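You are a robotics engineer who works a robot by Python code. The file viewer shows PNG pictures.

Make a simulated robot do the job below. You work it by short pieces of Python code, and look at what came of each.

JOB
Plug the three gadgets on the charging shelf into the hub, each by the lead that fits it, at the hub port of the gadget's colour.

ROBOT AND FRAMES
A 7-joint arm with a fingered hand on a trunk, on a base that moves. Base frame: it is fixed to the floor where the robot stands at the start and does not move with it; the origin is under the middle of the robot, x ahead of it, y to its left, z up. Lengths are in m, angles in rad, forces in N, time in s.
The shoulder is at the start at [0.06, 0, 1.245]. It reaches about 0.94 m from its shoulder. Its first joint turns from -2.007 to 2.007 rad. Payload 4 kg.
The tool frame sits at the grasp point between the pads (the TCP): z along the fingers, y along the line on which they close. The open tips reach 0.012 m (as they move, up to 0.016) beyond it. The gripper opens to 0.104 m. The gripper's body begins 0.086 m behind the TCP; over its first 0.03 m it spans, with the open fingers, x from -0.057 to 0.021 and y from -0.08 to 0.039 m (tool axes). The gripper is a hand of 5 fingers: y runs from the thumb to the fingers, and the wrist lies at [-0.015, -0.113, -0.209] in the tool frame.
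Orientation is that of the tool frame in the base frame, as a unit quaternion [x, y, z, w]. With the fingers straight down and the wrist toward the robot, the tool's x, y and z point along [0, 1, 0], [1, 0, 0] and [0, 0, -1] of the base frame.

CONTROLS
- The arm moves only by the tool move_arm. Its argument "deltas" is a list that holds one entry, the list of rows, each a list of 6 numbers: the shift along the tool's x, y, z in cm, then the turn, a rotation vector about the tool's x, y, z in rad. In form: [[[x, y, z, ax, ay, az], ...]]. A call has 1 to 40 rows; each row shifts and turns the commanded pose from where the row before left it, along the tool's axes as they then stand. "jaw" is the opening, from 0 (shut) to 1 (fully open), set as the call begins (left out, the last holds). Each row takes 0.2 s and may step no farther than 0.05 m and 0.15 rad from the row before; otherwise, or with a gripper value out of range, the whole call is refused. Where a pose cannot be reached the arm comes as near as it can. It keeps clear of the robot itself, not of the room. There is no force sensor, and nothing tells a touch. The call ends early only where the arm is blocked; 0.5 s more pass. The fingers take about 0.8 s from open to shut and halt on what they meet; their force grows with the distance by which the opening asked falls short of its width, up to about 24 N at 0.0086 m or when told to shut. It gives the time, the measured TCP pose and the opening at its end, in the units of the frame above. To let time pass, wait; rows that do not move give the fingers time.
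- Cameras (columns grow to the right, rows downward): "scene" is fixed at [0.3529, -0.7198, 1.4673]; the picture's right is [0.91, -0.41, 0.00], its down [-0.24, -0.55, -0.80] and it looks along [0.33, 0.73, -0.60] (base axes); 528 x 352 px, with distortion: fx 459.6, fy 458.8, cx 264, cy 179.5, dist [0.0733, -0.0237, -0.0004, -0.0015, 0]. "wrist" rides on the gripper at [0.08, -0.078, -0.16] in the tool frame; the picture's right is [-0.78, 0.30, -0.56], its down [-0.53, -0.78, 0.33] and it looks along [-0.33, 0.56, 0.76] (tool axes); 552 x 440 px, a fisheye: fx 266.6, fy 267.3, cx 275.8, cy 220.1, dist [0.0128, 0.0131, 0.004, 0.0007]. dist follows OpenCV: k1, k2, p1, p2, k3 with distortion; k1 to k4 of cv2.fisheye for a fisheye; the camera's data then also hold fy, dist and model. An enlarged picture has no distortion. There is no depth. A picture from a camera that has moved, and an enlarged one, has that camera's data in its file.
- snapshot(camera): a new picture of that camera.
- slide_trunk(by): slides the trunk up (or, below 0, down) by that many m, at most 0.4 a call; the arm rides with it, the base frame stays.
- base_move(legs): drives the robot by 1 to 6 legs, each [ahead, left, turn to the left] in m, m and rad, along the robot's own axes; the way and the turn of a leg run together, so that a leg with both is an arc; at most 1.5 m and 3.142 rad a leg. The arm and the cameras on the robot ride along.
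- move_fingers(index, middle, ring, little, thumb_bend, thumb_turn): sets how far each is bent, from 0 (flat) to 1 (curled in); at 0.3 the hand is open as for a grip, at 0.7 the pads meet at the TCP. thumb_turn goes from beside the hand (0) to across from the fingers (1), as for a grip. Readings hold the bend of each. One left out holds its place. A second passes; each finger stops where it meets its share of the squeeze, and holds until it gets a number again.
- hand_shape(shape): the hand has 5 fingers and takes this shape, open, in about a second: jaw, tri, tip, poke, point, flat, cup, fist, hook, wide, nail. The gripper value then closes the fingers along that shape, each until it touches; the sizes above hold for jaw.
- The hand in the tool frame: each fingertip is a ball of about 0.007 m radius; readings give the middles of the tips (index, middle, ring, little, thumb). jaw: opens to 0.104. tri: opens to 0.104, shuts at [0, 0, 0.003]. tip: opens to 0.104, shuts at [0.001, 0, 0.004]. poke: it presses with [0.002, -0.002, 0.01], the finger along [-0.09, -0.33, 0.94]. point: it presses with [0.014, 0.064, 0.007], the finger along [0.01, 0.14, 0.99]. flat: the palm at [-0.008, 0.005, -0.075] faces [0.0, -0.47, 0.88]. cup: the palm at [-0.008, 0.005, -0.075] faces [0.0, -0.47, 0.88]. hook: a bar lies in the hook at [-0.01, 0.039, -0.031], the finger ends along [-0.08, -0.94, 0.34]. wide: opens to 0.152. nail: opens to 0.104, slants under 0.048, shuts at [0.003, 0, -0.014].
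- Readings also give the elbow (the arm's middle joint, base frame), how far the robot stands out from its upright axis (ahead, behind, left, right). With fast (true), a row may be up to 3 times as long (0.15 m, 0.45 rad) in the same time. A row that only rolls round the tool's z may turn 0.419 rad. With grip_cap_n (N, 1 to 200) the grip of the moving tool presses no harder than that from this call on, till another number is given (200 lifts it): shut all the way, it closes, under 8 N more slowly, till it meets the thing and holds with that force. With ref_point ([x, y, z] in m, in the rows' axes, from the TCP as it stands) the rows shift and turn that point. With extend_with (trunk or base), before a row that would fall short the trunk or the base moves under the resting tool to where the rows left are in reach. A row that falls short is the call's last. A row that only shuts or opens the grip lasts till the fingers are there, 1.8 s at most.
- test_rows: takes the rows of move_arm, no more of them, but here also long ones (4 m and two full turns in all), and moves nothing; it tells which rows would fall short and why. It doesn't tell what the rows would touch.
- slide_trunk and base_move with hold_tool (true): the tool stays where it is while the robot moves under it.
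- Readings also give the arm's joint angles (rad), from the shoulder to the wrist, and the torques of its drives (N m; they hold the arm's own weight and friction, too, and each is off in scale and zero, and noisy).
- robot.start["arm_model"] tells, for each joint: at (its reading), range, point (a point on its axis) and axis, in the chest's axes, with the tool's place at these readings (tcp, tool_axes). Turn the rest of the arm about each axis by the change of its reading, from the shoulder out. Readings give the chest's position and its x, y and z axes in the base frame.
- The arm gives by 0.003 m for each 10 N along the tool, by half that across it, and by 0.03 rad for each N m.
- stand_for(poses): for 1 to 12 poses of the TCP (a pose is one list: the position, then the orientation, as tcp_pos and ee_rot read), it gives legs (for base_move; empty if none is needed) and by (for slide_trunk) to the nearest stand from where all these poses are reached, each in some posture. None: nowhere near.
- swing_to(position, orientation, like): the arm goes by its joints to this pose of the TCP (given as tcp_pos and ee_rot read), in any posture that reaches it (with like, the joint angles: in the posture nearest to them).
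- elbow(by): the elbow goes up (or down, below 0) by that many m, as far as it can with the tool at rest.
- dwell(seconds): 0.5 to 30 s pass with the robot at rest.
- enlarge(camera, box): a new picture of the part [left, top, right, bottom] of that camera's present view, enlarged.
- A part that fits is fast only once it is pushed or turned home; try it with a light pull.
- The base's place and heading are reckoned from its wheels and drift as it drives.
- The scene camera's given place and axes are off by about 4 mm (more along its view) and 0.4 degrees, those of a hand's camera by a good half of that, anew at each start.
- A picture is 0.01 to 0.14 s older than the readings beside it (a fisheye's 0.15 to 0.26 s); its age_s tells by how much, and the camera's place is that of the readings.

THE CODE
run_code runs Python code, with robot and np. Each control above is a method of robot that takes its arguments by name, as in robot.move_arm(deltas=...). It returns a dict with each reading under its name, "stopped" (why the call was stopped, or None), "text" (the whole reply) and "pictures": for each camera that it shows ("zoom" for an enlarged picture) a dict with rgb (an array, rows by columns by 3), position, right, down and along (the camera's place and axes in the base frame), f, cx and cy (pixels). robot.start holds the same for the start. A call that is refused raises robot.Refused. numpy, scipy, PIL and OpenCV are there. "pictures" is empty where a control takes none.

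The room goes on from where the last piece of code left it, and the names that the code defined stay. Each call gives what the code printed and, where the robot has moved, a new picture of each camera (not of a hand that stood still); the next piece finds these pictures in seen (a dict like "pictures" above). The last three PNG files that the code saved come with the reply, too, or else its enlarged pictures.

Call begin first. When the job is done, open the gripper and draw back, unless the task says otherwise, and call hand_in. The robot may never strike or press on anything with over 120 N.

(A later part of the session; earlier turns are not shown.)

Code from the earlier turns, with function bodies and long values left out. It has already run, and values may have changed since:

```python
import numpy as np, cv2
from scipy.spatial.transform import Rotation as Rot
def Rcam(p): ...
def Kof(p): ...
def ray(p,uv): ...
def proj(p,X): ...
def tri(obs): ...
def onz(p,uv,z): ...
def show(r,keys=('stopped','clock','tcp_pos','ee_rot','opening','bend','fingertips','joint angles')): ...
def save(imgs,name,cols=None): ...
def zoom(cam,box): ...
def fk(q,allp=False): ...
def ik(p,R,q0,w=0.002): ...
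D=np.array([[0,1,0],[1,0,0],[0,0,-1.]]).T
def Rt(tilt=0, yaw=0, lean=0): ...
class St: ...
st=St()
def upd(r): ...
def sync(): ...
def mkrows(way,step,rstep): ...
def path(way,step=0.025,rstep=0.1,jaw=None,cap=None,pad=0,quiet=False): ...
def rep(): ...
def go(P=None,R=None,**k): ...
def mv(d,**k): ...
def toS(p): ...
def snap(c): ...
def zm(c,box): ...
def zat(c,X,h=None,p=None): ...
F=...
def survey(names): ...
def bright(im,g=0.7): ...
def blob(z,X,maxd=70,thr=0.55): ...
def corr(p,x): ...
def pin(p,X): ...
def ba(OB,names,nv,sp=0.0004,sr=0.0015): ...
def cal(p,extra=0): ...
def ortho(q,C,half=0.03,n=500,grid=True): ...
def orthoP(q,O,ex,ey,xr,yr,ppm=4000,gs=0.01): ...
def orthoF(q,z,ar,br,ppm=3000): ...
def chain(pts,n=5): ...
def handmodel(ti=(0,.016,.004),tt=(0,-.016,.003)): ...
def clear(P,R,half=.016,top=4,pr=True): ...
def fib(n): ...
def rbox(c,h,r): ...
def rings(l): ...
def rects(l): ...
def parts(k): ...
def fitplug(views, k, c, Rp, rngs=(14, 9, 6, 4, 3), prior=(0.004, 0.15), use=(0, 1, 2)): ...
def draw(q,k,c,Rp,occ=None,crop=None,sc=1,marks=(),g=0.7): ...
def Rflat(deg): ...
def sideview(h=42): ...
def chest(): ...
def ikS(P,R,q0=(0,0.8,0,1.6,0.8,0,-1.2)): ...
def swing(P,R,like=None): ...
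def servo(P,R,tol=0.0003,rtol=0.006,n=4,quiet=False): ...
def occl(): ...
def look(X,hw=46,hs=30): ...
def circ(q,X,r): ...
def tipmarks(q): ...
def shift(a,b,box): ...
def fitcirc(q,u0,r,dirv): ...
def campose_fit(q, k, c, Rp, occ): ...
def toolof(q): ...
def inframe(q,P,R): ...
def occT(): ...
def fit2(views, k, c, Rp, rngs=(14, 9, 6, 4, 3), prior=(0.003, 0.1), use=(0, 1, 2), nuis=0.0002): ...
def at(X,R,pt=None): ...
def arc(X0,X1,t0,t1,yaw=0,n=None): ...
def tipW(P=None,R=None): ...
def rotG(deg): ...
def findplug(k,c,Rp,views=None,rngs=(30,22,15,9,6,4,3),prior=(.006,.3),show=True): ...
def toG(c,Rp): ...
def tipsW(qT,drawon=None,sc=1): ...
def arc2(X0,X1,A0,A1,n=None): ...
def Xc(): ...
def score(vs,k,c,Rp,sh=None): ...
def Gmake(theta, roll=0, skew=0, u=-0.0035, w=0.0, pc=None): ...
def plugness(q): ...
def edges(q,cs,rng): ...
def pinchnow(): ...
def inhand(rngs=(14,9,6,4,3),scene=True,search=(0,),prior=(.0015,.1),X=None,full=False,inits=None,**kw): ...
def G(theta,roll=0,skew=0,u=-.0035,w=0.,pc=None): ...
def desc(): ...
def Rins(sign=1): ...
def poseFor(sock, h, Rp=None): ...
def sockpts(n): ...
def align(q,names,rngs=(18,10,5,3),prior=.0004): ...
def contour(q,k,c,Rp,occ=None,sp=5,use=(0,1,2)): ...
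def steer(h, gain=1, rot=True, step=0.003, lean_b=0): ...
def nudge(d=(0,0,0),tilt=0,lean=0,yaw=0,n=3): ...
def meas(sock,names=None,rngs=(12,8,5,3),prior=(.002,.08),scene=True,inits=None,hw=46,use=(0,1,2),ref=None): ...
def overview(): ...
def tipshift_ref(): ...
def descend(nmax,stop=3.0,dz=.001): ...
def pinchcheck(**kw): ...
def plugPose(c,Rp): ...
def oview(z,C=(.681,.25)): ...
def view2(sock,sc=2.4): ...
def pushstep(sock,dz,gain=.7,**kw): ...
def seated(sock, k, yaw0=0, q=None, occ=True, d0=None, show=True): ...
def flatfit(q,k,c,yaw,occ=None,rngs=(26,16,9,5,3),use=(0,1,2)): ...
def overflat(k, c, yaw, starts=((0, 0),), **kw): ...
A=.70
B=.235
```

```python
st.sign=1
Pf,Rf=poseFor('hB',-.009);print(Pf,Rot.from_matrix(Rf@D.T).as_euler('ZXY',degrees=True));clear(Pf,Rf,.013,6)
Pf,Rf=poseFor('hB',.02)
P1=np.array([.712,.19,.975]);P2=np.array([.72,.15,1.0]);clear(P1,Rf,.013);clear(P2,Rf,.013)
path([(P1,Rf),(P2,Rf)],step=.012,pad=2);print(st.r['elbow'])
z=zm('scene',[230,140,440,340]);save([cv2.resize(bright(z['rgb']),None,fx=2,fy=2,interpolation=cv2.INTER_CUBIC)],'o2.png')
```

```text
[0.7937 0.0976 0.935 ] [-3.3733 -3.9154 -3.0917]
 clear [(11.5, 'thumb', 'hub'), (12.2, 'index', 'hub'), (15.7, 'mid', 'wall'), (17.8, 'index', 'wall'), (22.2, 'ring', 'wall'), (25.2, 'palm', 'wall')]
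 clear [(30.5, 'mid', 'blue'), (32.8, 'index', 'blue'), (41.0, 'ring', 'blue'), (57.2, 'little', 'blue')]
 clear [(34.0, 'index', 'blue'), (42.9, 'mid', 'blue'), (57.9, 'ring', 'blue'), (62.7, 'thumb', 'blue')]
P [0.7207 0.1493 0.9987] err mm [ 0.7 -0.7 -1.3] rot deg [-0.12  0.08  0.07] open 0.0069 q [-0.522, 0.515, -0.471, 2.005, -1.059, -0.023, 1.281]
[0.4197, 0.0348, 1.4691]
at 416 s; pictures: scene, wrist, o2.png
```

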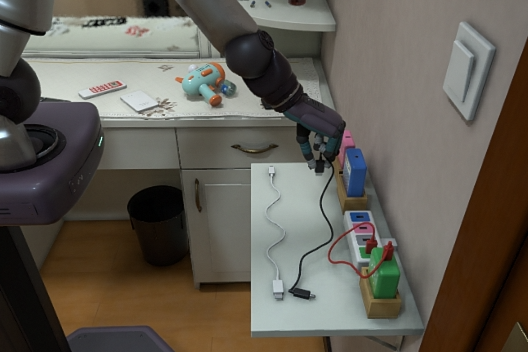

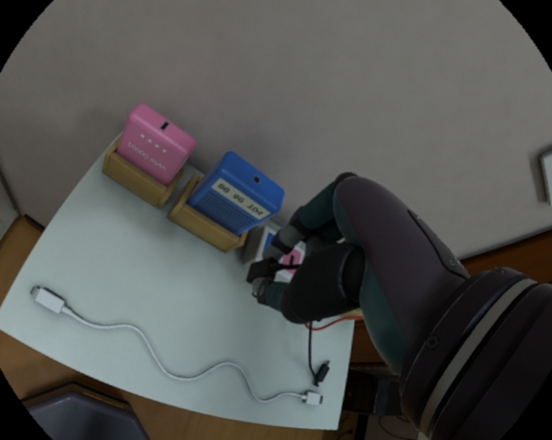

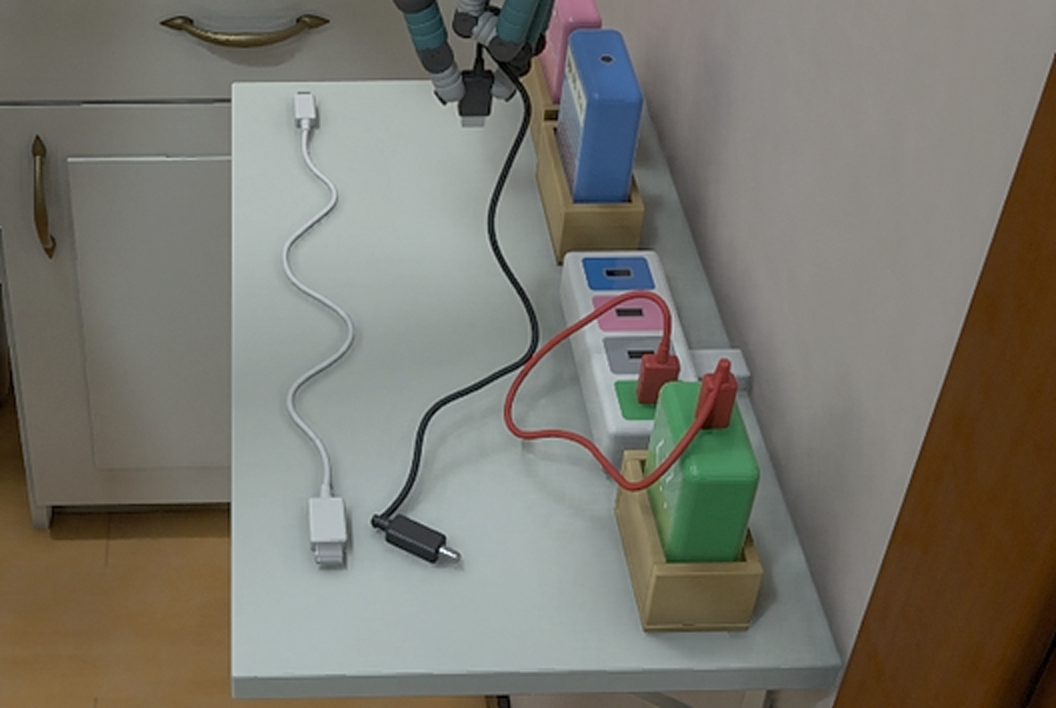

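```python
def sc(name='o2.png',box=(230,140,440,340),fx=2):
    z=zm('scene',list(box));im=cv2.resize(bright(z['rgb']),None,fx=fx,fy=fx,interpolation=cv2.INTER_CUBIC)
    if name: save([im],name)
    return im
P3=np.array([.755,.115,1.0]);clear(P3,Rf,.013);P4=np.array([Pf[0],Pf[1],.99]);clear(P4,Rf,.013)
go(P3,Rf,step=.008,pad=2);a=sc(None,fx=1.6)
go(P4,Rf,step=.008,pad=2);b=sc(None,fx=1.6);save([a,b],'o2.png')
```

```text
clear [(28.8, 'index', 'blue'), (40.7, 'thumb', 'blue'), (53.1, 'mid', 'blue'), (54.4, 'mid', 'wall')]
 clear [(15.7, 'mid', 'wall'), (17.8, 'index', 'wall'), (22.2, 'ring', 'wall'), (25.2, 'palm', 'wall')]
P [0.7561 0.116  0.9978] err mm [ 1.1  1.  -2.2] rot deg [-0.12  0.08  0.07] open 0.0069 q [-0.162, 0.539, -0.159, 1.894, -1.108, 0.047, 1.176]
P [0.7946 0.0983 0.9893] err mm [ 0.9  0.7 -0.7] rot deg [-0.03  0.02  0.24] open 0.0069 q [0.051, 0.628, 0.054, 1.763, -1.136, 0.117, 1.105]
at 420 s; pictures: scene, wrist, o2.png
```

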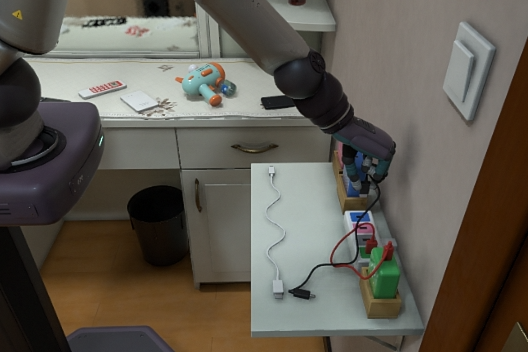

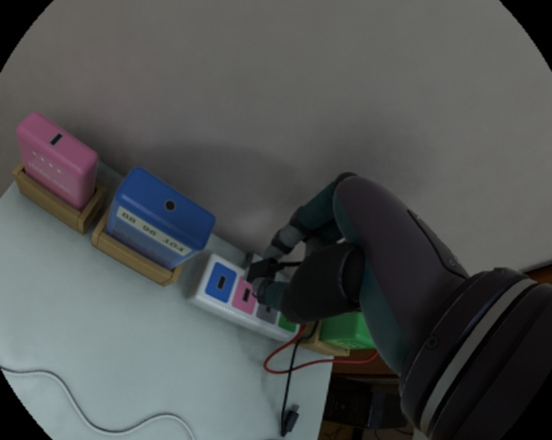

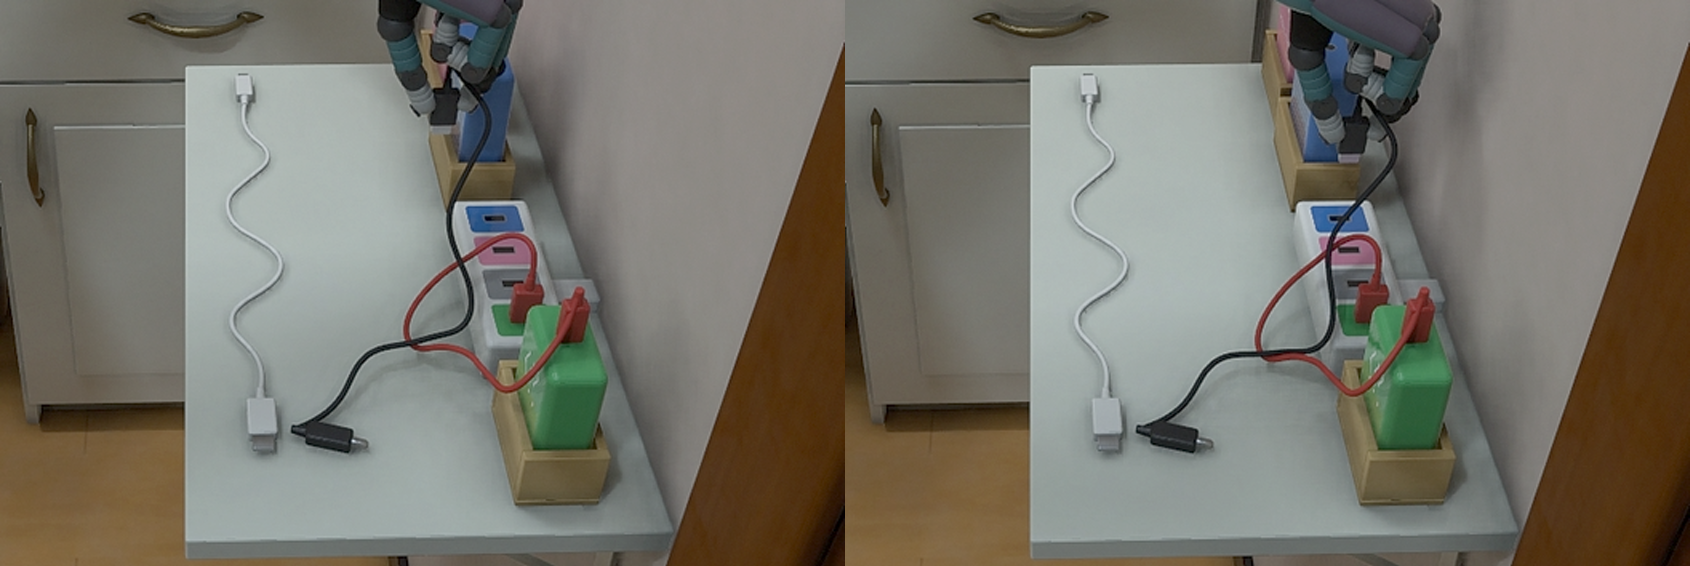

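```python
Pf,Rf=poseFor('hB',.018);go(Pf,Rf,step=.006,pad=1)
ims=meas('hB',names=['hB','hP'],rngs=(18,12,8,5,3));save(view2('hB')+[sc(None,fx=1.3)],'m.png')
```

```text
P [0.7944 0.0988 0.9606] err mm [ 0.7  1.2 -1.4] rot deg [-0.19 -0.02  0.14] open 0.0069 q [-0.157, 0.703, -0.22, 1.763, -1.134, -0.03, 1.216]
tip-socket mm [ 0.32  1.31 16.51] lean a,b [0.1 3.1] yaw -0.0 | score 0.69 cam shift [-0.6 -0.8  0.3] n 40 open 0.0069 cmd z 0.9620 real z 0.9588
in hand: theta 83.1 skew -3.1 roll 2.9 centre [ 1.8 -4.2  8. ] tips in plug [[-3.4, 13.9, 0.4], [-2.6, -12.1, 1.9]]
at 422 s; pictures: scene, wrist
```

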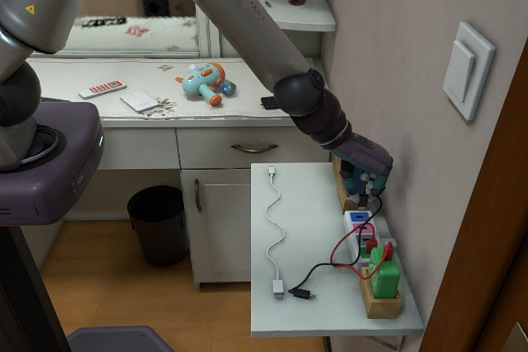

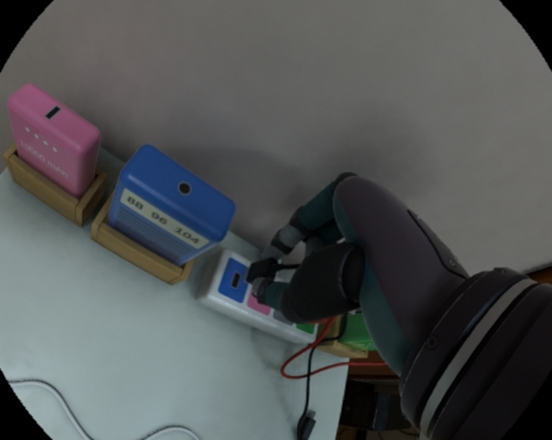

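```python
save(view2('hB'),'m0.png')
steer(.006);ims=meas('hB',names=['hB']);save(view2('hB'),'m.png')
```

```text
tip-socket mm [0.47 0.16 5.99] lean a,b [-0.4  0.7] yaw -0.3 | score 0.54 cam shift [-0.9 -1.2  0.2] n 30 open 0.0069 cmd z 0.9516 real z 0.9491
in hand: theta 82.6 skew -3.4 roll 2.5 centre [ 1.4 -4.   8.7] tips in plug [[-4.1, 13.6, -0.2], [-3.3, -12.3, 1.5]]
at 423 s; pictures: scene, wrist, m0.png, m.png
```

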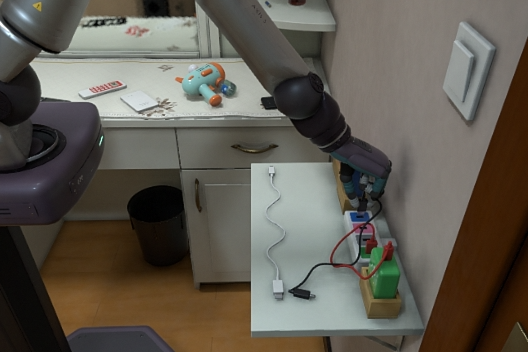

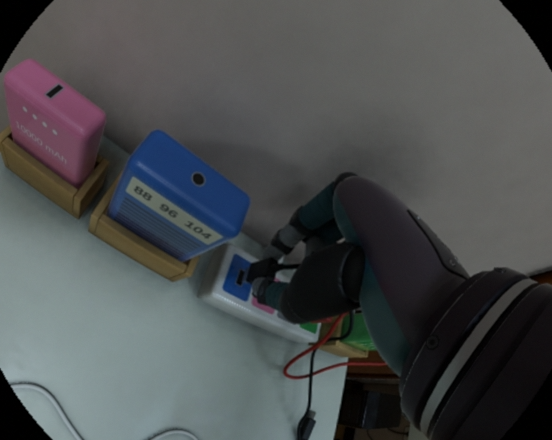

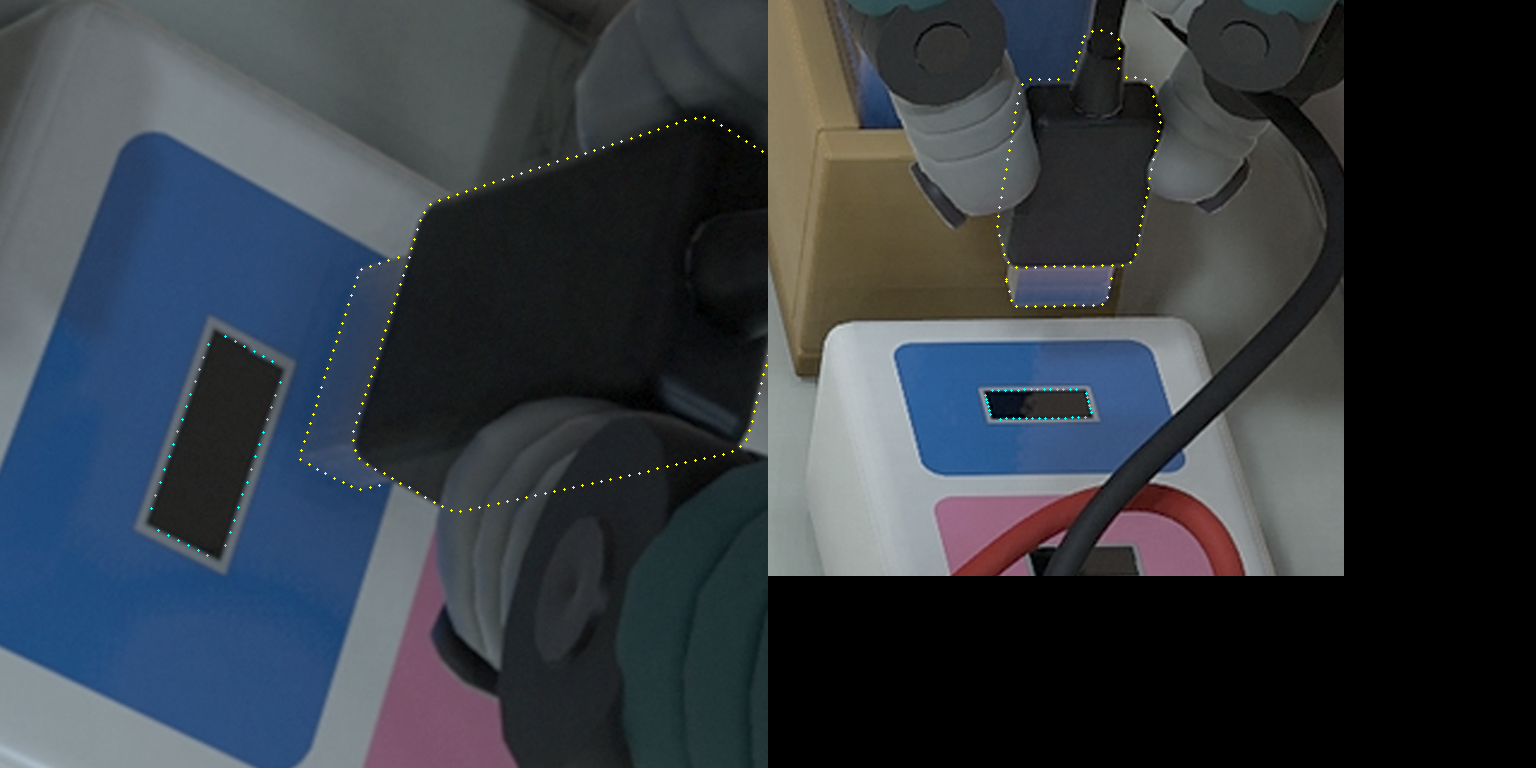

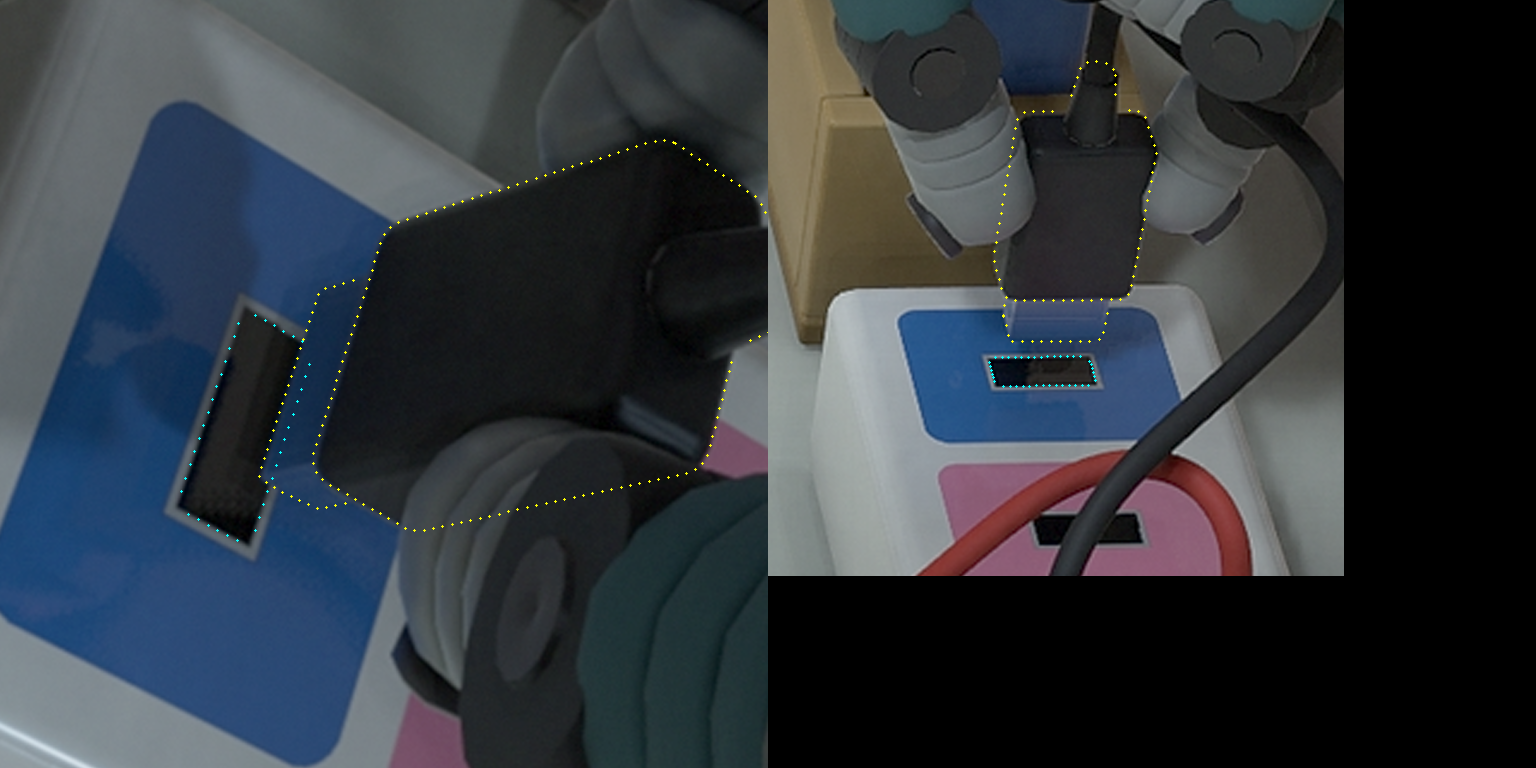

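```python
st.tip[0]+=.0002
steer(.001,rot=False);ims=meas('hB',names=['hB']);save(view2('hB'),'m.png')
ims=meas('hB',ref=['sB']);save(view2('hB'),'m2.png')
```

```text
tip-socket mm [0.21 0.42 1.09] lean a,b [-0.4  1.2] yaw -0.7 | score 0.51 cam shift [-0.1 -2.1  1.2] n 22 open 0.0069 cmd z 0.9466 real z 0.9451
in hand: theta 82.2 skew -3.5 roll 2.2 centre [ 1.1 -3.5  9.7] tips in plug [[-5.0, 13.0, -0.8], [-4.2, -12.8, 1.0]]
tip-socket mm [0.39 0.61 0.86] lean a,b [-0.3  1.1] yaw -0.7 | score 0.50 cam shift [ 0.3 -2.1  0.6] n 32 open 0.0069 cmd z 0.9466 real z 0.9445
in hand: theta 82.2 skew -3.4 roll 2.2 centre [ 1.2 -3.7  9.3] tips in plug [[-4.7, 13.2, -0.6], [-3.8, -12.6, 1.2]]
at 426 s; pictures: scene, wrist, m.png, m2.png
```

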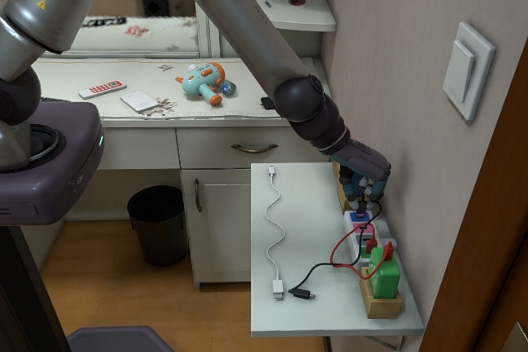

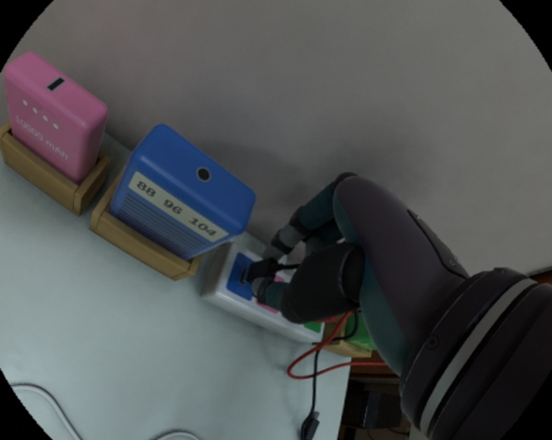

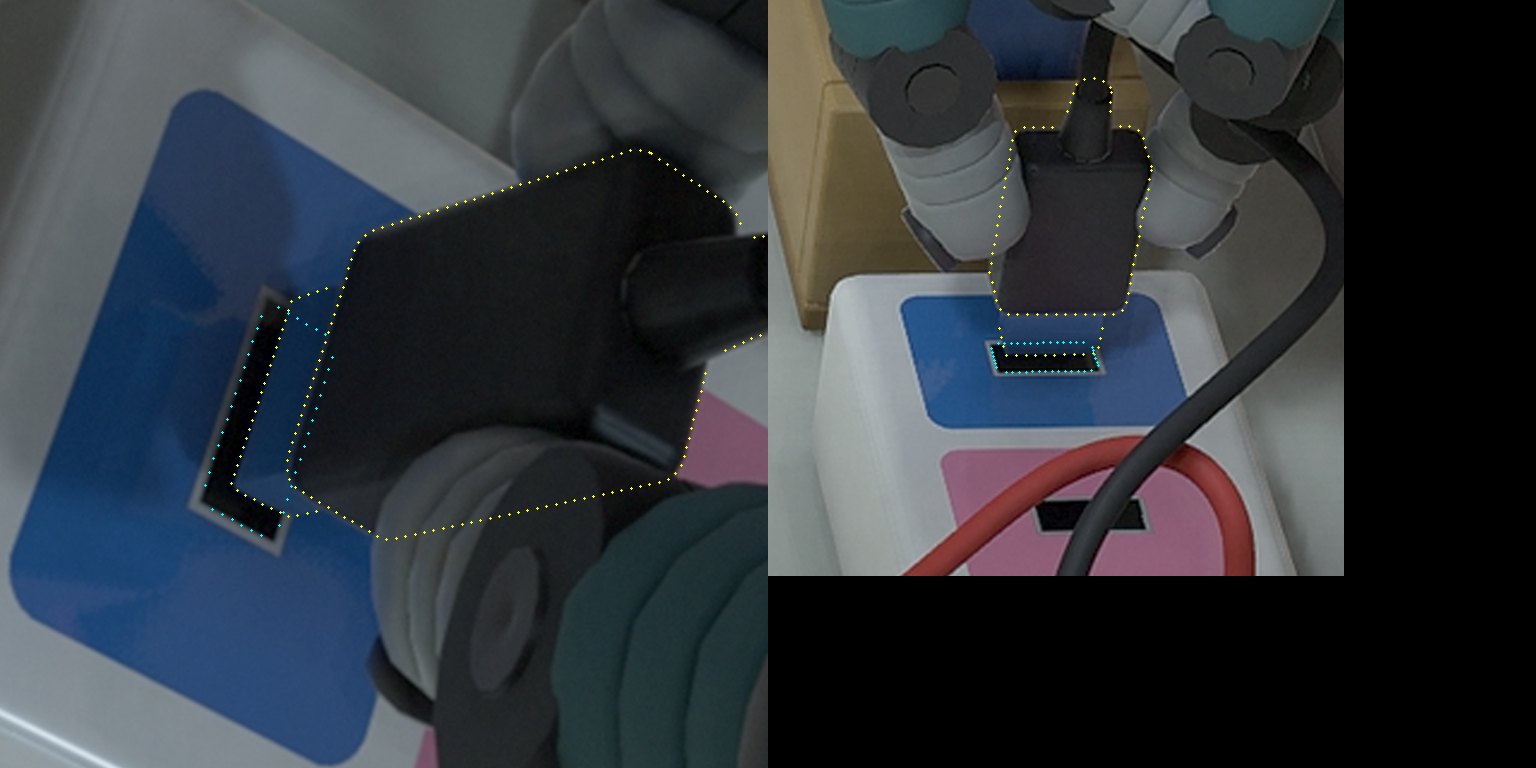

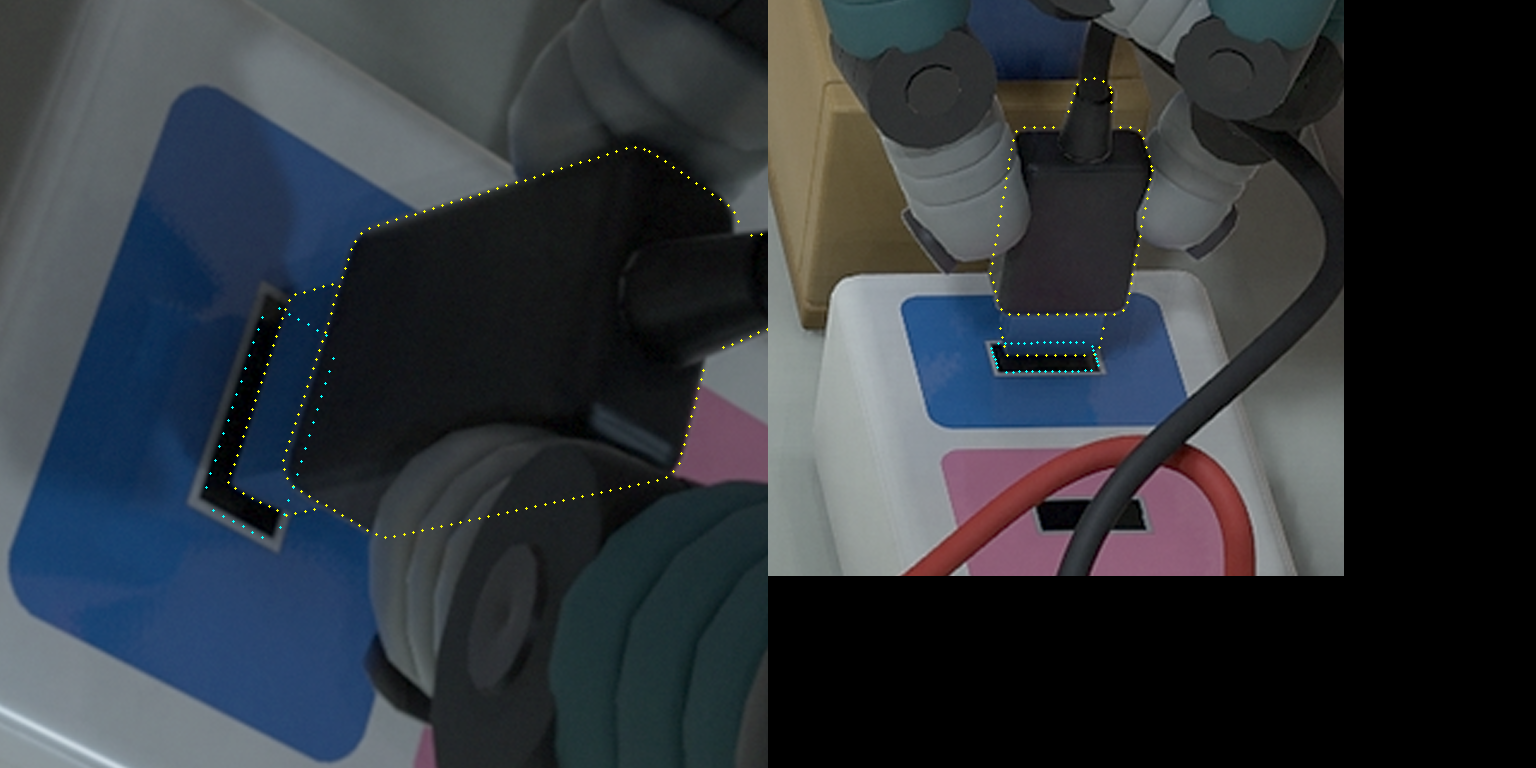

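```python
st.zmin=F['hB'][2]-.0005
nudge((-.35,-.25,-3.2),n=4);ims=meas('hB',ref=['sB']);save(view2('hB'),'m.png');print(st.r['joint torques'])
```

```text
tip-socket mm [ 0.35  0.01 -1.38] lean a,b [-0.5  0.7] yaw 0.2 | score 0.53 cam shift [ 0.1 -0.2  0.2] n 32 open 0.0069 cmd z 0.9434 real z 0.9415
in hand: theta 82.7 skew -3.5 roll 3.1 centre [ 1.3 -3.9  8.6] tips in plug [[-4.0, 13.5, -0.2], [-4.3, -12.4, 1.3]]
[0.58, -17.78, -1.93, -4.1, 0.13, 0.04, 0.04]
at 427 s; pictures: scene, wrist, m.png
```

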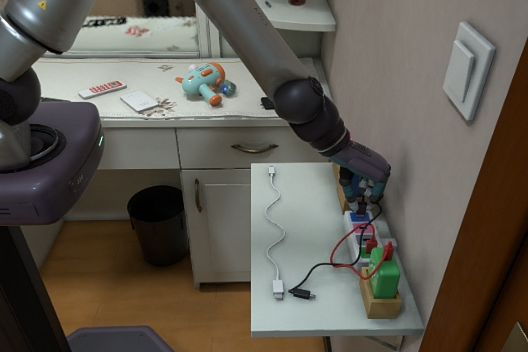

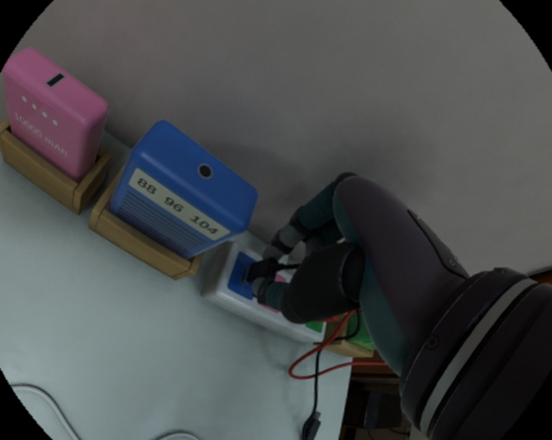

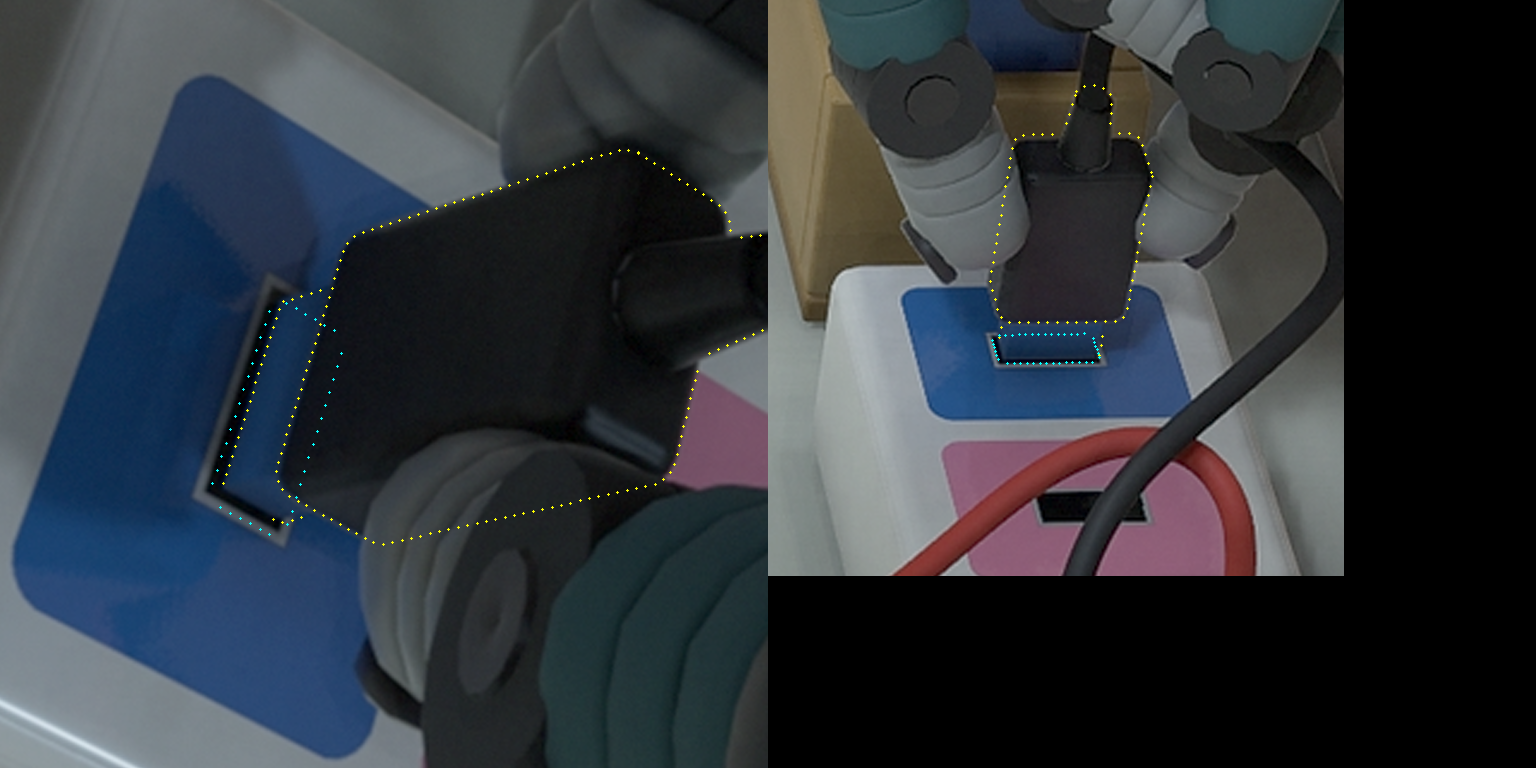

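```python
go(cap=11,jaw=0,pad=1,quiet=True)
pushstep('hB',2.2,ref=['sB']);save(view2('hB'),'m.png')
pushstep('hB',2.2,ref=['sB']);save(view2('hB'),'m2.png')
```

```text
tip-socket mm [ 0.11  0.19 -2.14] lean a,b [-0.4 -0.3] yaw 0.7 | score 0.48 cam shift [0.  0.8 0. ] n 32 open 0.0072 cmd z 0.9412 real z 0.9405
in hand: theta 83.7 skew -3.5 roll 3.7 centre [ 1.4 -3.9  8.2] tips in plug [[-3.3, 13.7, -0.2], [-4.0, -12.5, 1.4]]
   tq [0.22, -17.43, -1.84, -3.66, 0.18, -0.02, 0.08]
tip-socket mm [-0.06  0.07 -2.72] lean a,b [-0.  -0.9] yaw 0.9 | score 0.47 cam shift [-0.  -0.9  0.3] n 32 open 0.0072 cmd z 0.9390 real z 0.9395
in hand: theta 84.3 skew -3.1 roll 3.9 centre [ 1.3 -3.6  7.9] tips in plug [[-3.5, 13.2, 0.7], [-3.7, -12.7, 1.3]]
   tq [0.08, -15.33, -1.69, -2.39, 0.04, 0.05, -0.03]
at 431 s; pictures: scene, wrist, m.png, m2.png
```

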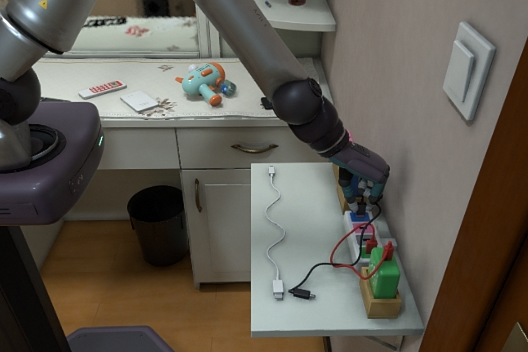

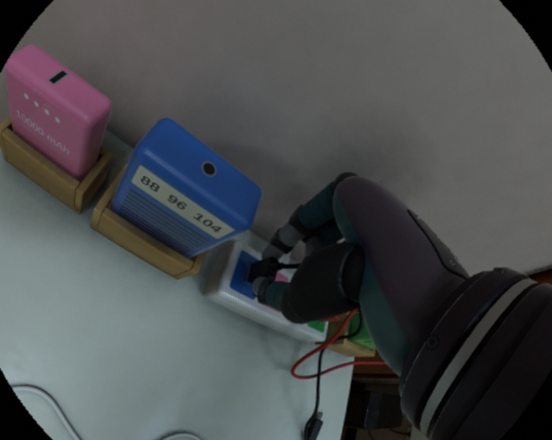

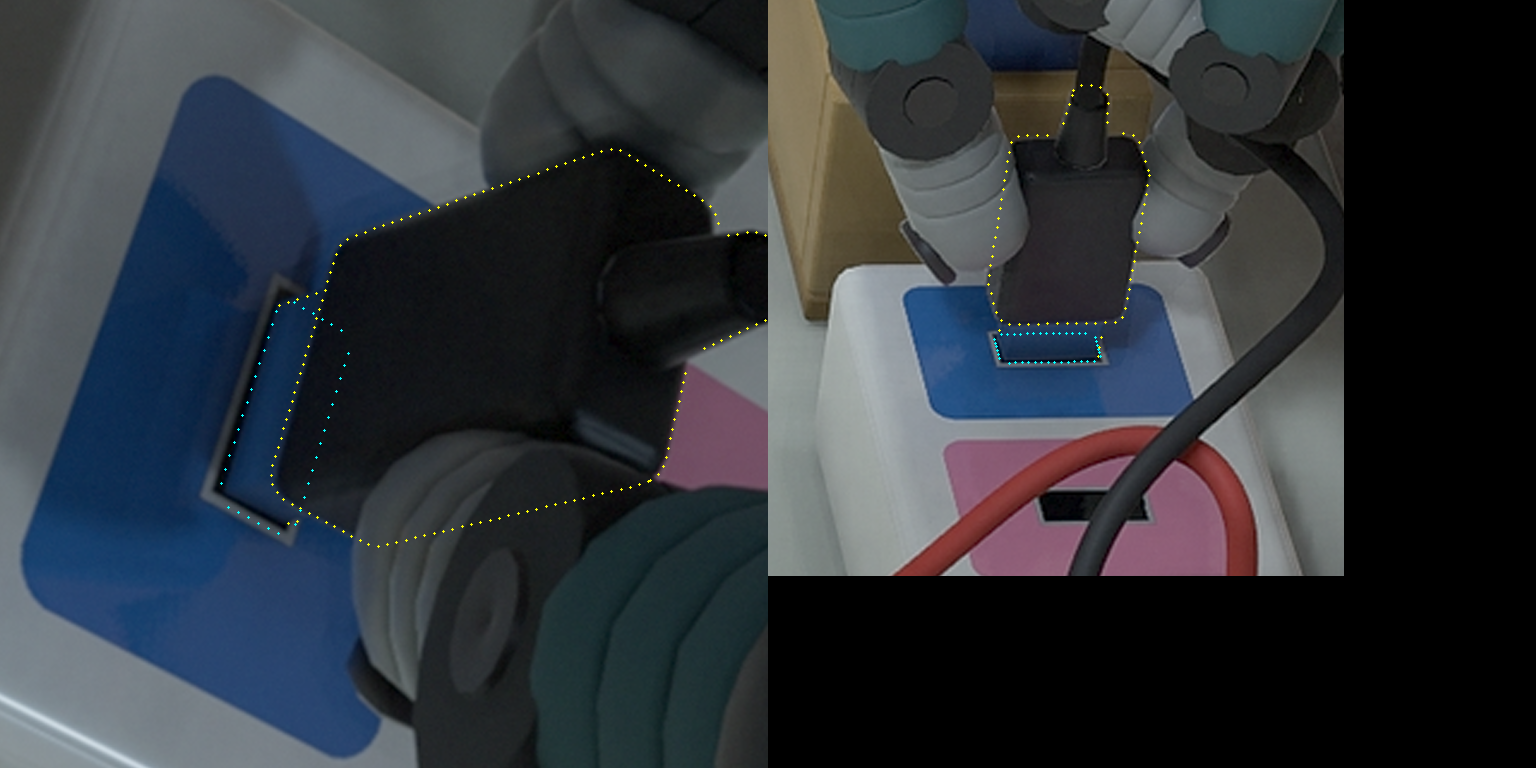

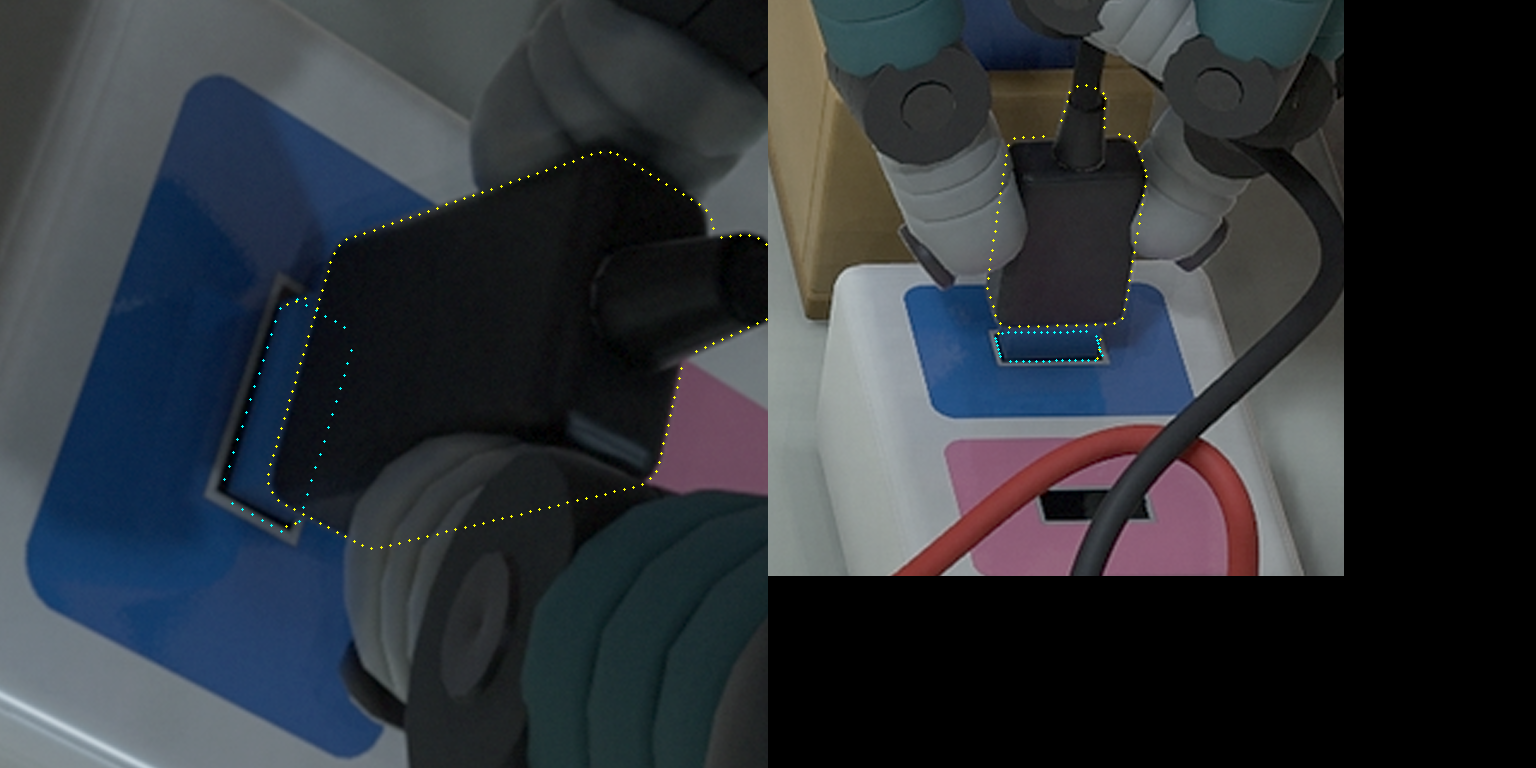

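```python
pushstep('hB',2.2,ref=['sB']);save(view2('hB'),'m.png')
pushstep('hB',2.2,ref=['sB']);save(view2('hB'),'m2.png')
```

```text
tip-socket mm [ 0.13 -0.03 -4.36] lean a,b [-0.3 -0.5] yaw 1.1 | score 0.43 cam shift [-0.3  0.1 -0.2] n 32 open 0.0073 cmd z 0.9368 real z 0.9380
in hand: theta 83.9 skew -3.5 roll 4.2 centre [ 1.1 -3.5  8. ] tips in plug [[-3.7, 13.1, 0.5], [-3.7, -12.9, 1.0]]
   tq [0.37, -14.46, -1.15, -1.99, -0.08, 0.07, 0.0]
tip-socket mm [ 1.01 -0.37 -7.37] lean a,b [-1.8  2.7] yaw 1.1 | score 0.48 cam shift [-0.  -0.9  0.3] n 32 open 0.0072 cmd z 0.9346 real z 0.9368
in hand: theta 80.8 skew -5.1 roll 3.8 centre [ 0.4 -2.5 10. ] tips in plug [[-5.8, 11.9, -0.8], [-5.2, -14.0, -0.3]]
   tq [0.39, -13.33, -1.2, -1.56, -0.13, 0.15, 0.0]
at 434 s; pictures: scene, wrist, m.png, m2.png
```

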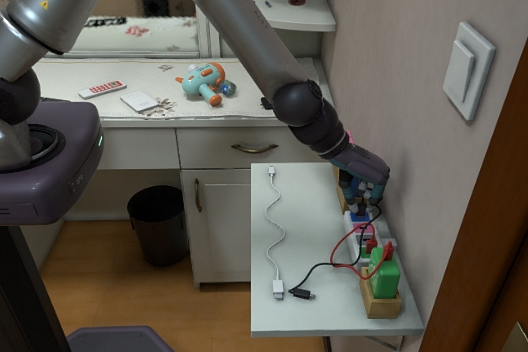

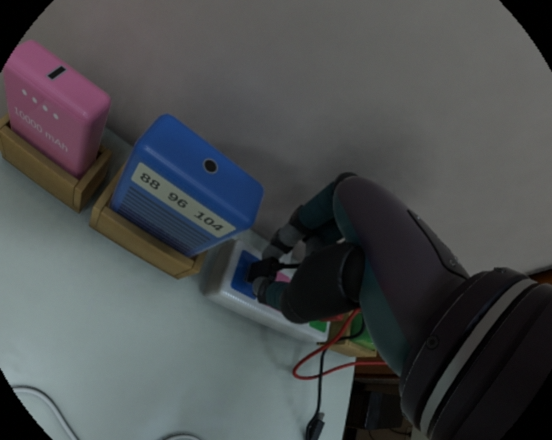

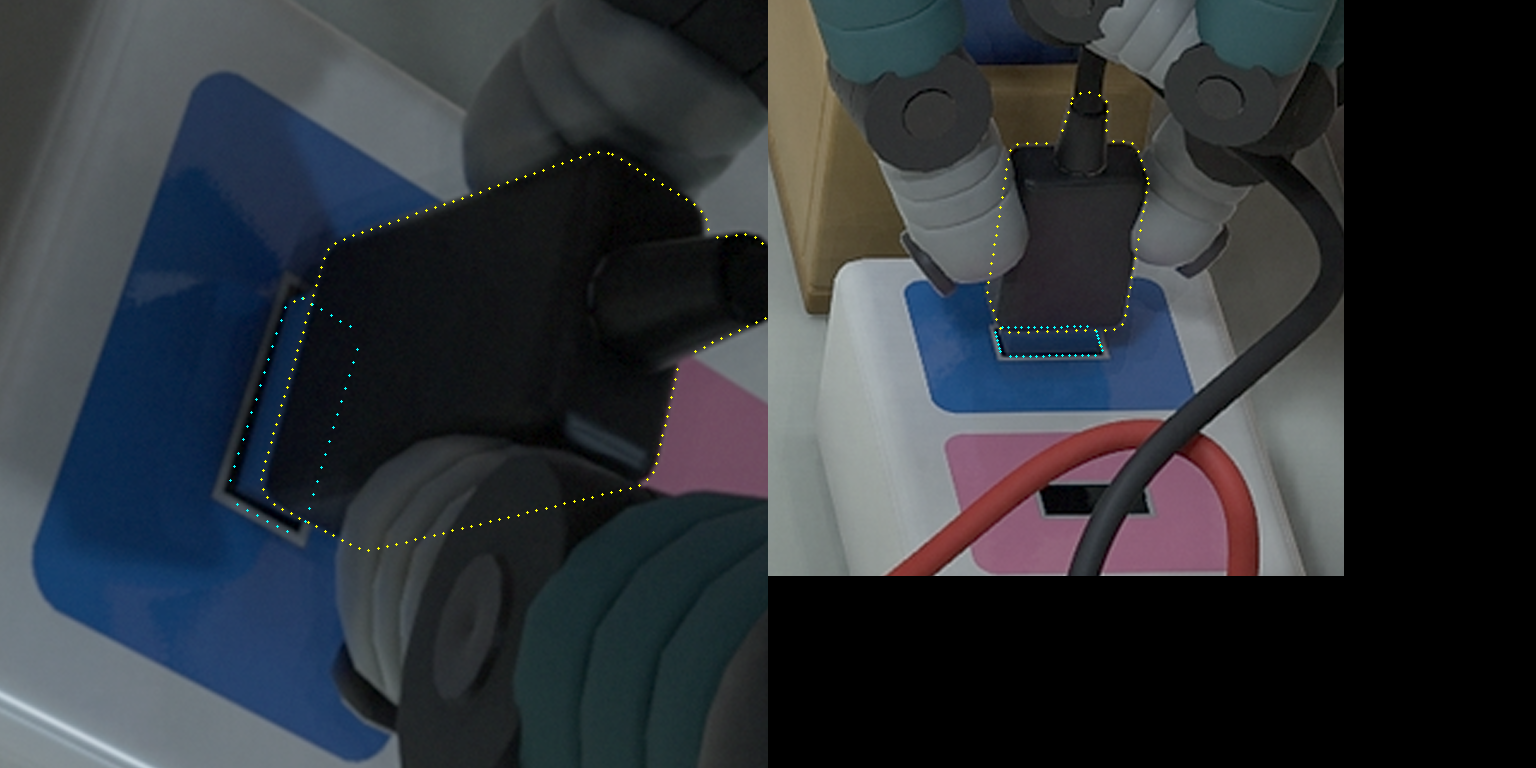

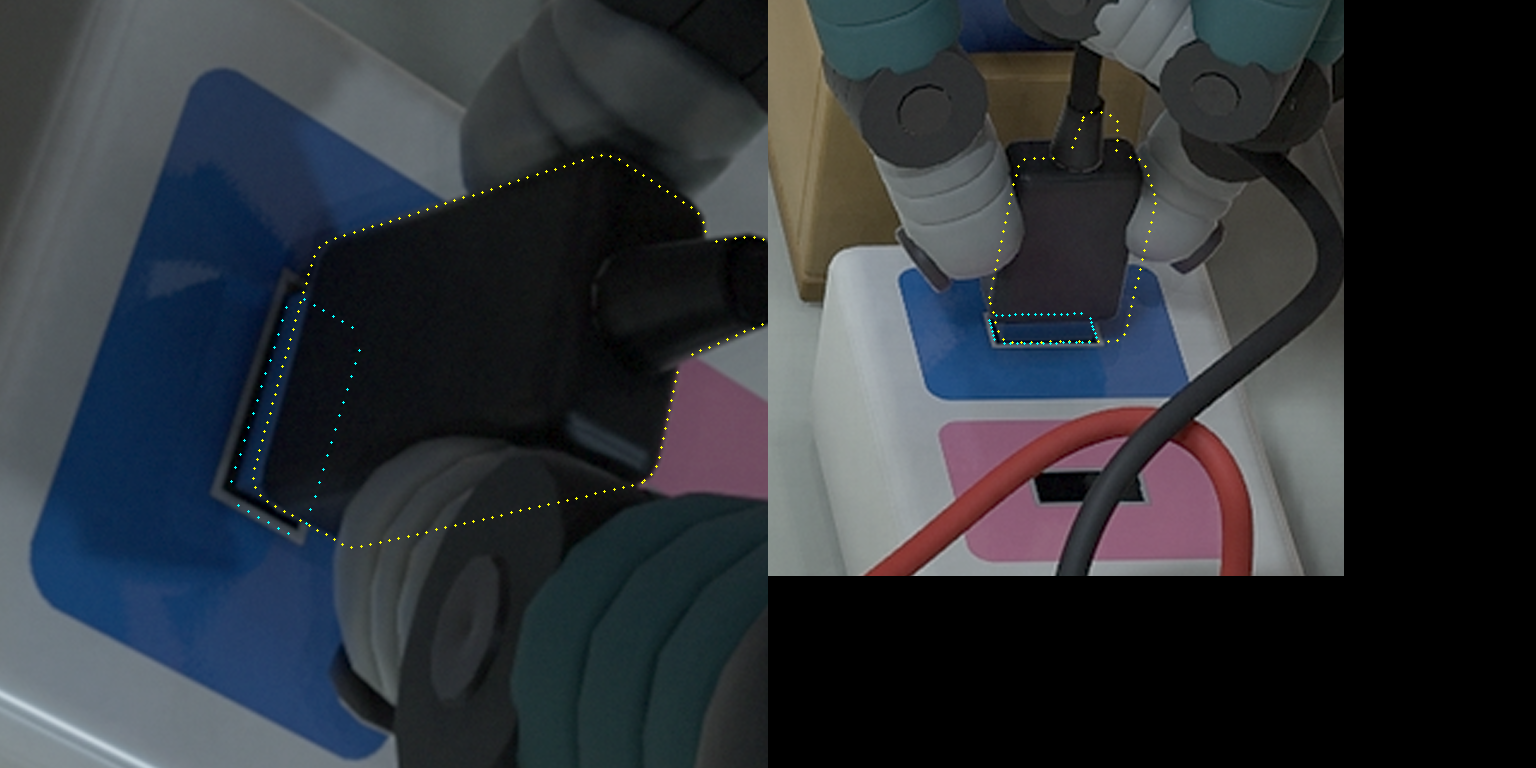

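```python
a=seated('hB','A',d0=.0052)
st.gc=np.array([.0011,-.0035,.008]);
nudge((0,0,-2),n=4);upd(robot.dwell(seconds=.5));print(st.r['joint torques'],st.P,st.cP)
b=seated('hB','A',d0=.0065);save([a,b],'m.png')
```

```text
hB: depth 8.22 of 9.0 mm, yaw 0.2, lean [0.1 0.3]
[0.16, -14.02, -1.6, -1.74, 0.01, 0.09, -0.03] [0.7927 0.0991 0.9338] [0.7921 0.0972 0.9326]
hB: depth 8.20 of 9.0 mm, yaw -1.5, lean [-0. -0.]
at 436 s; pictures: scene, wrist, m.png
```

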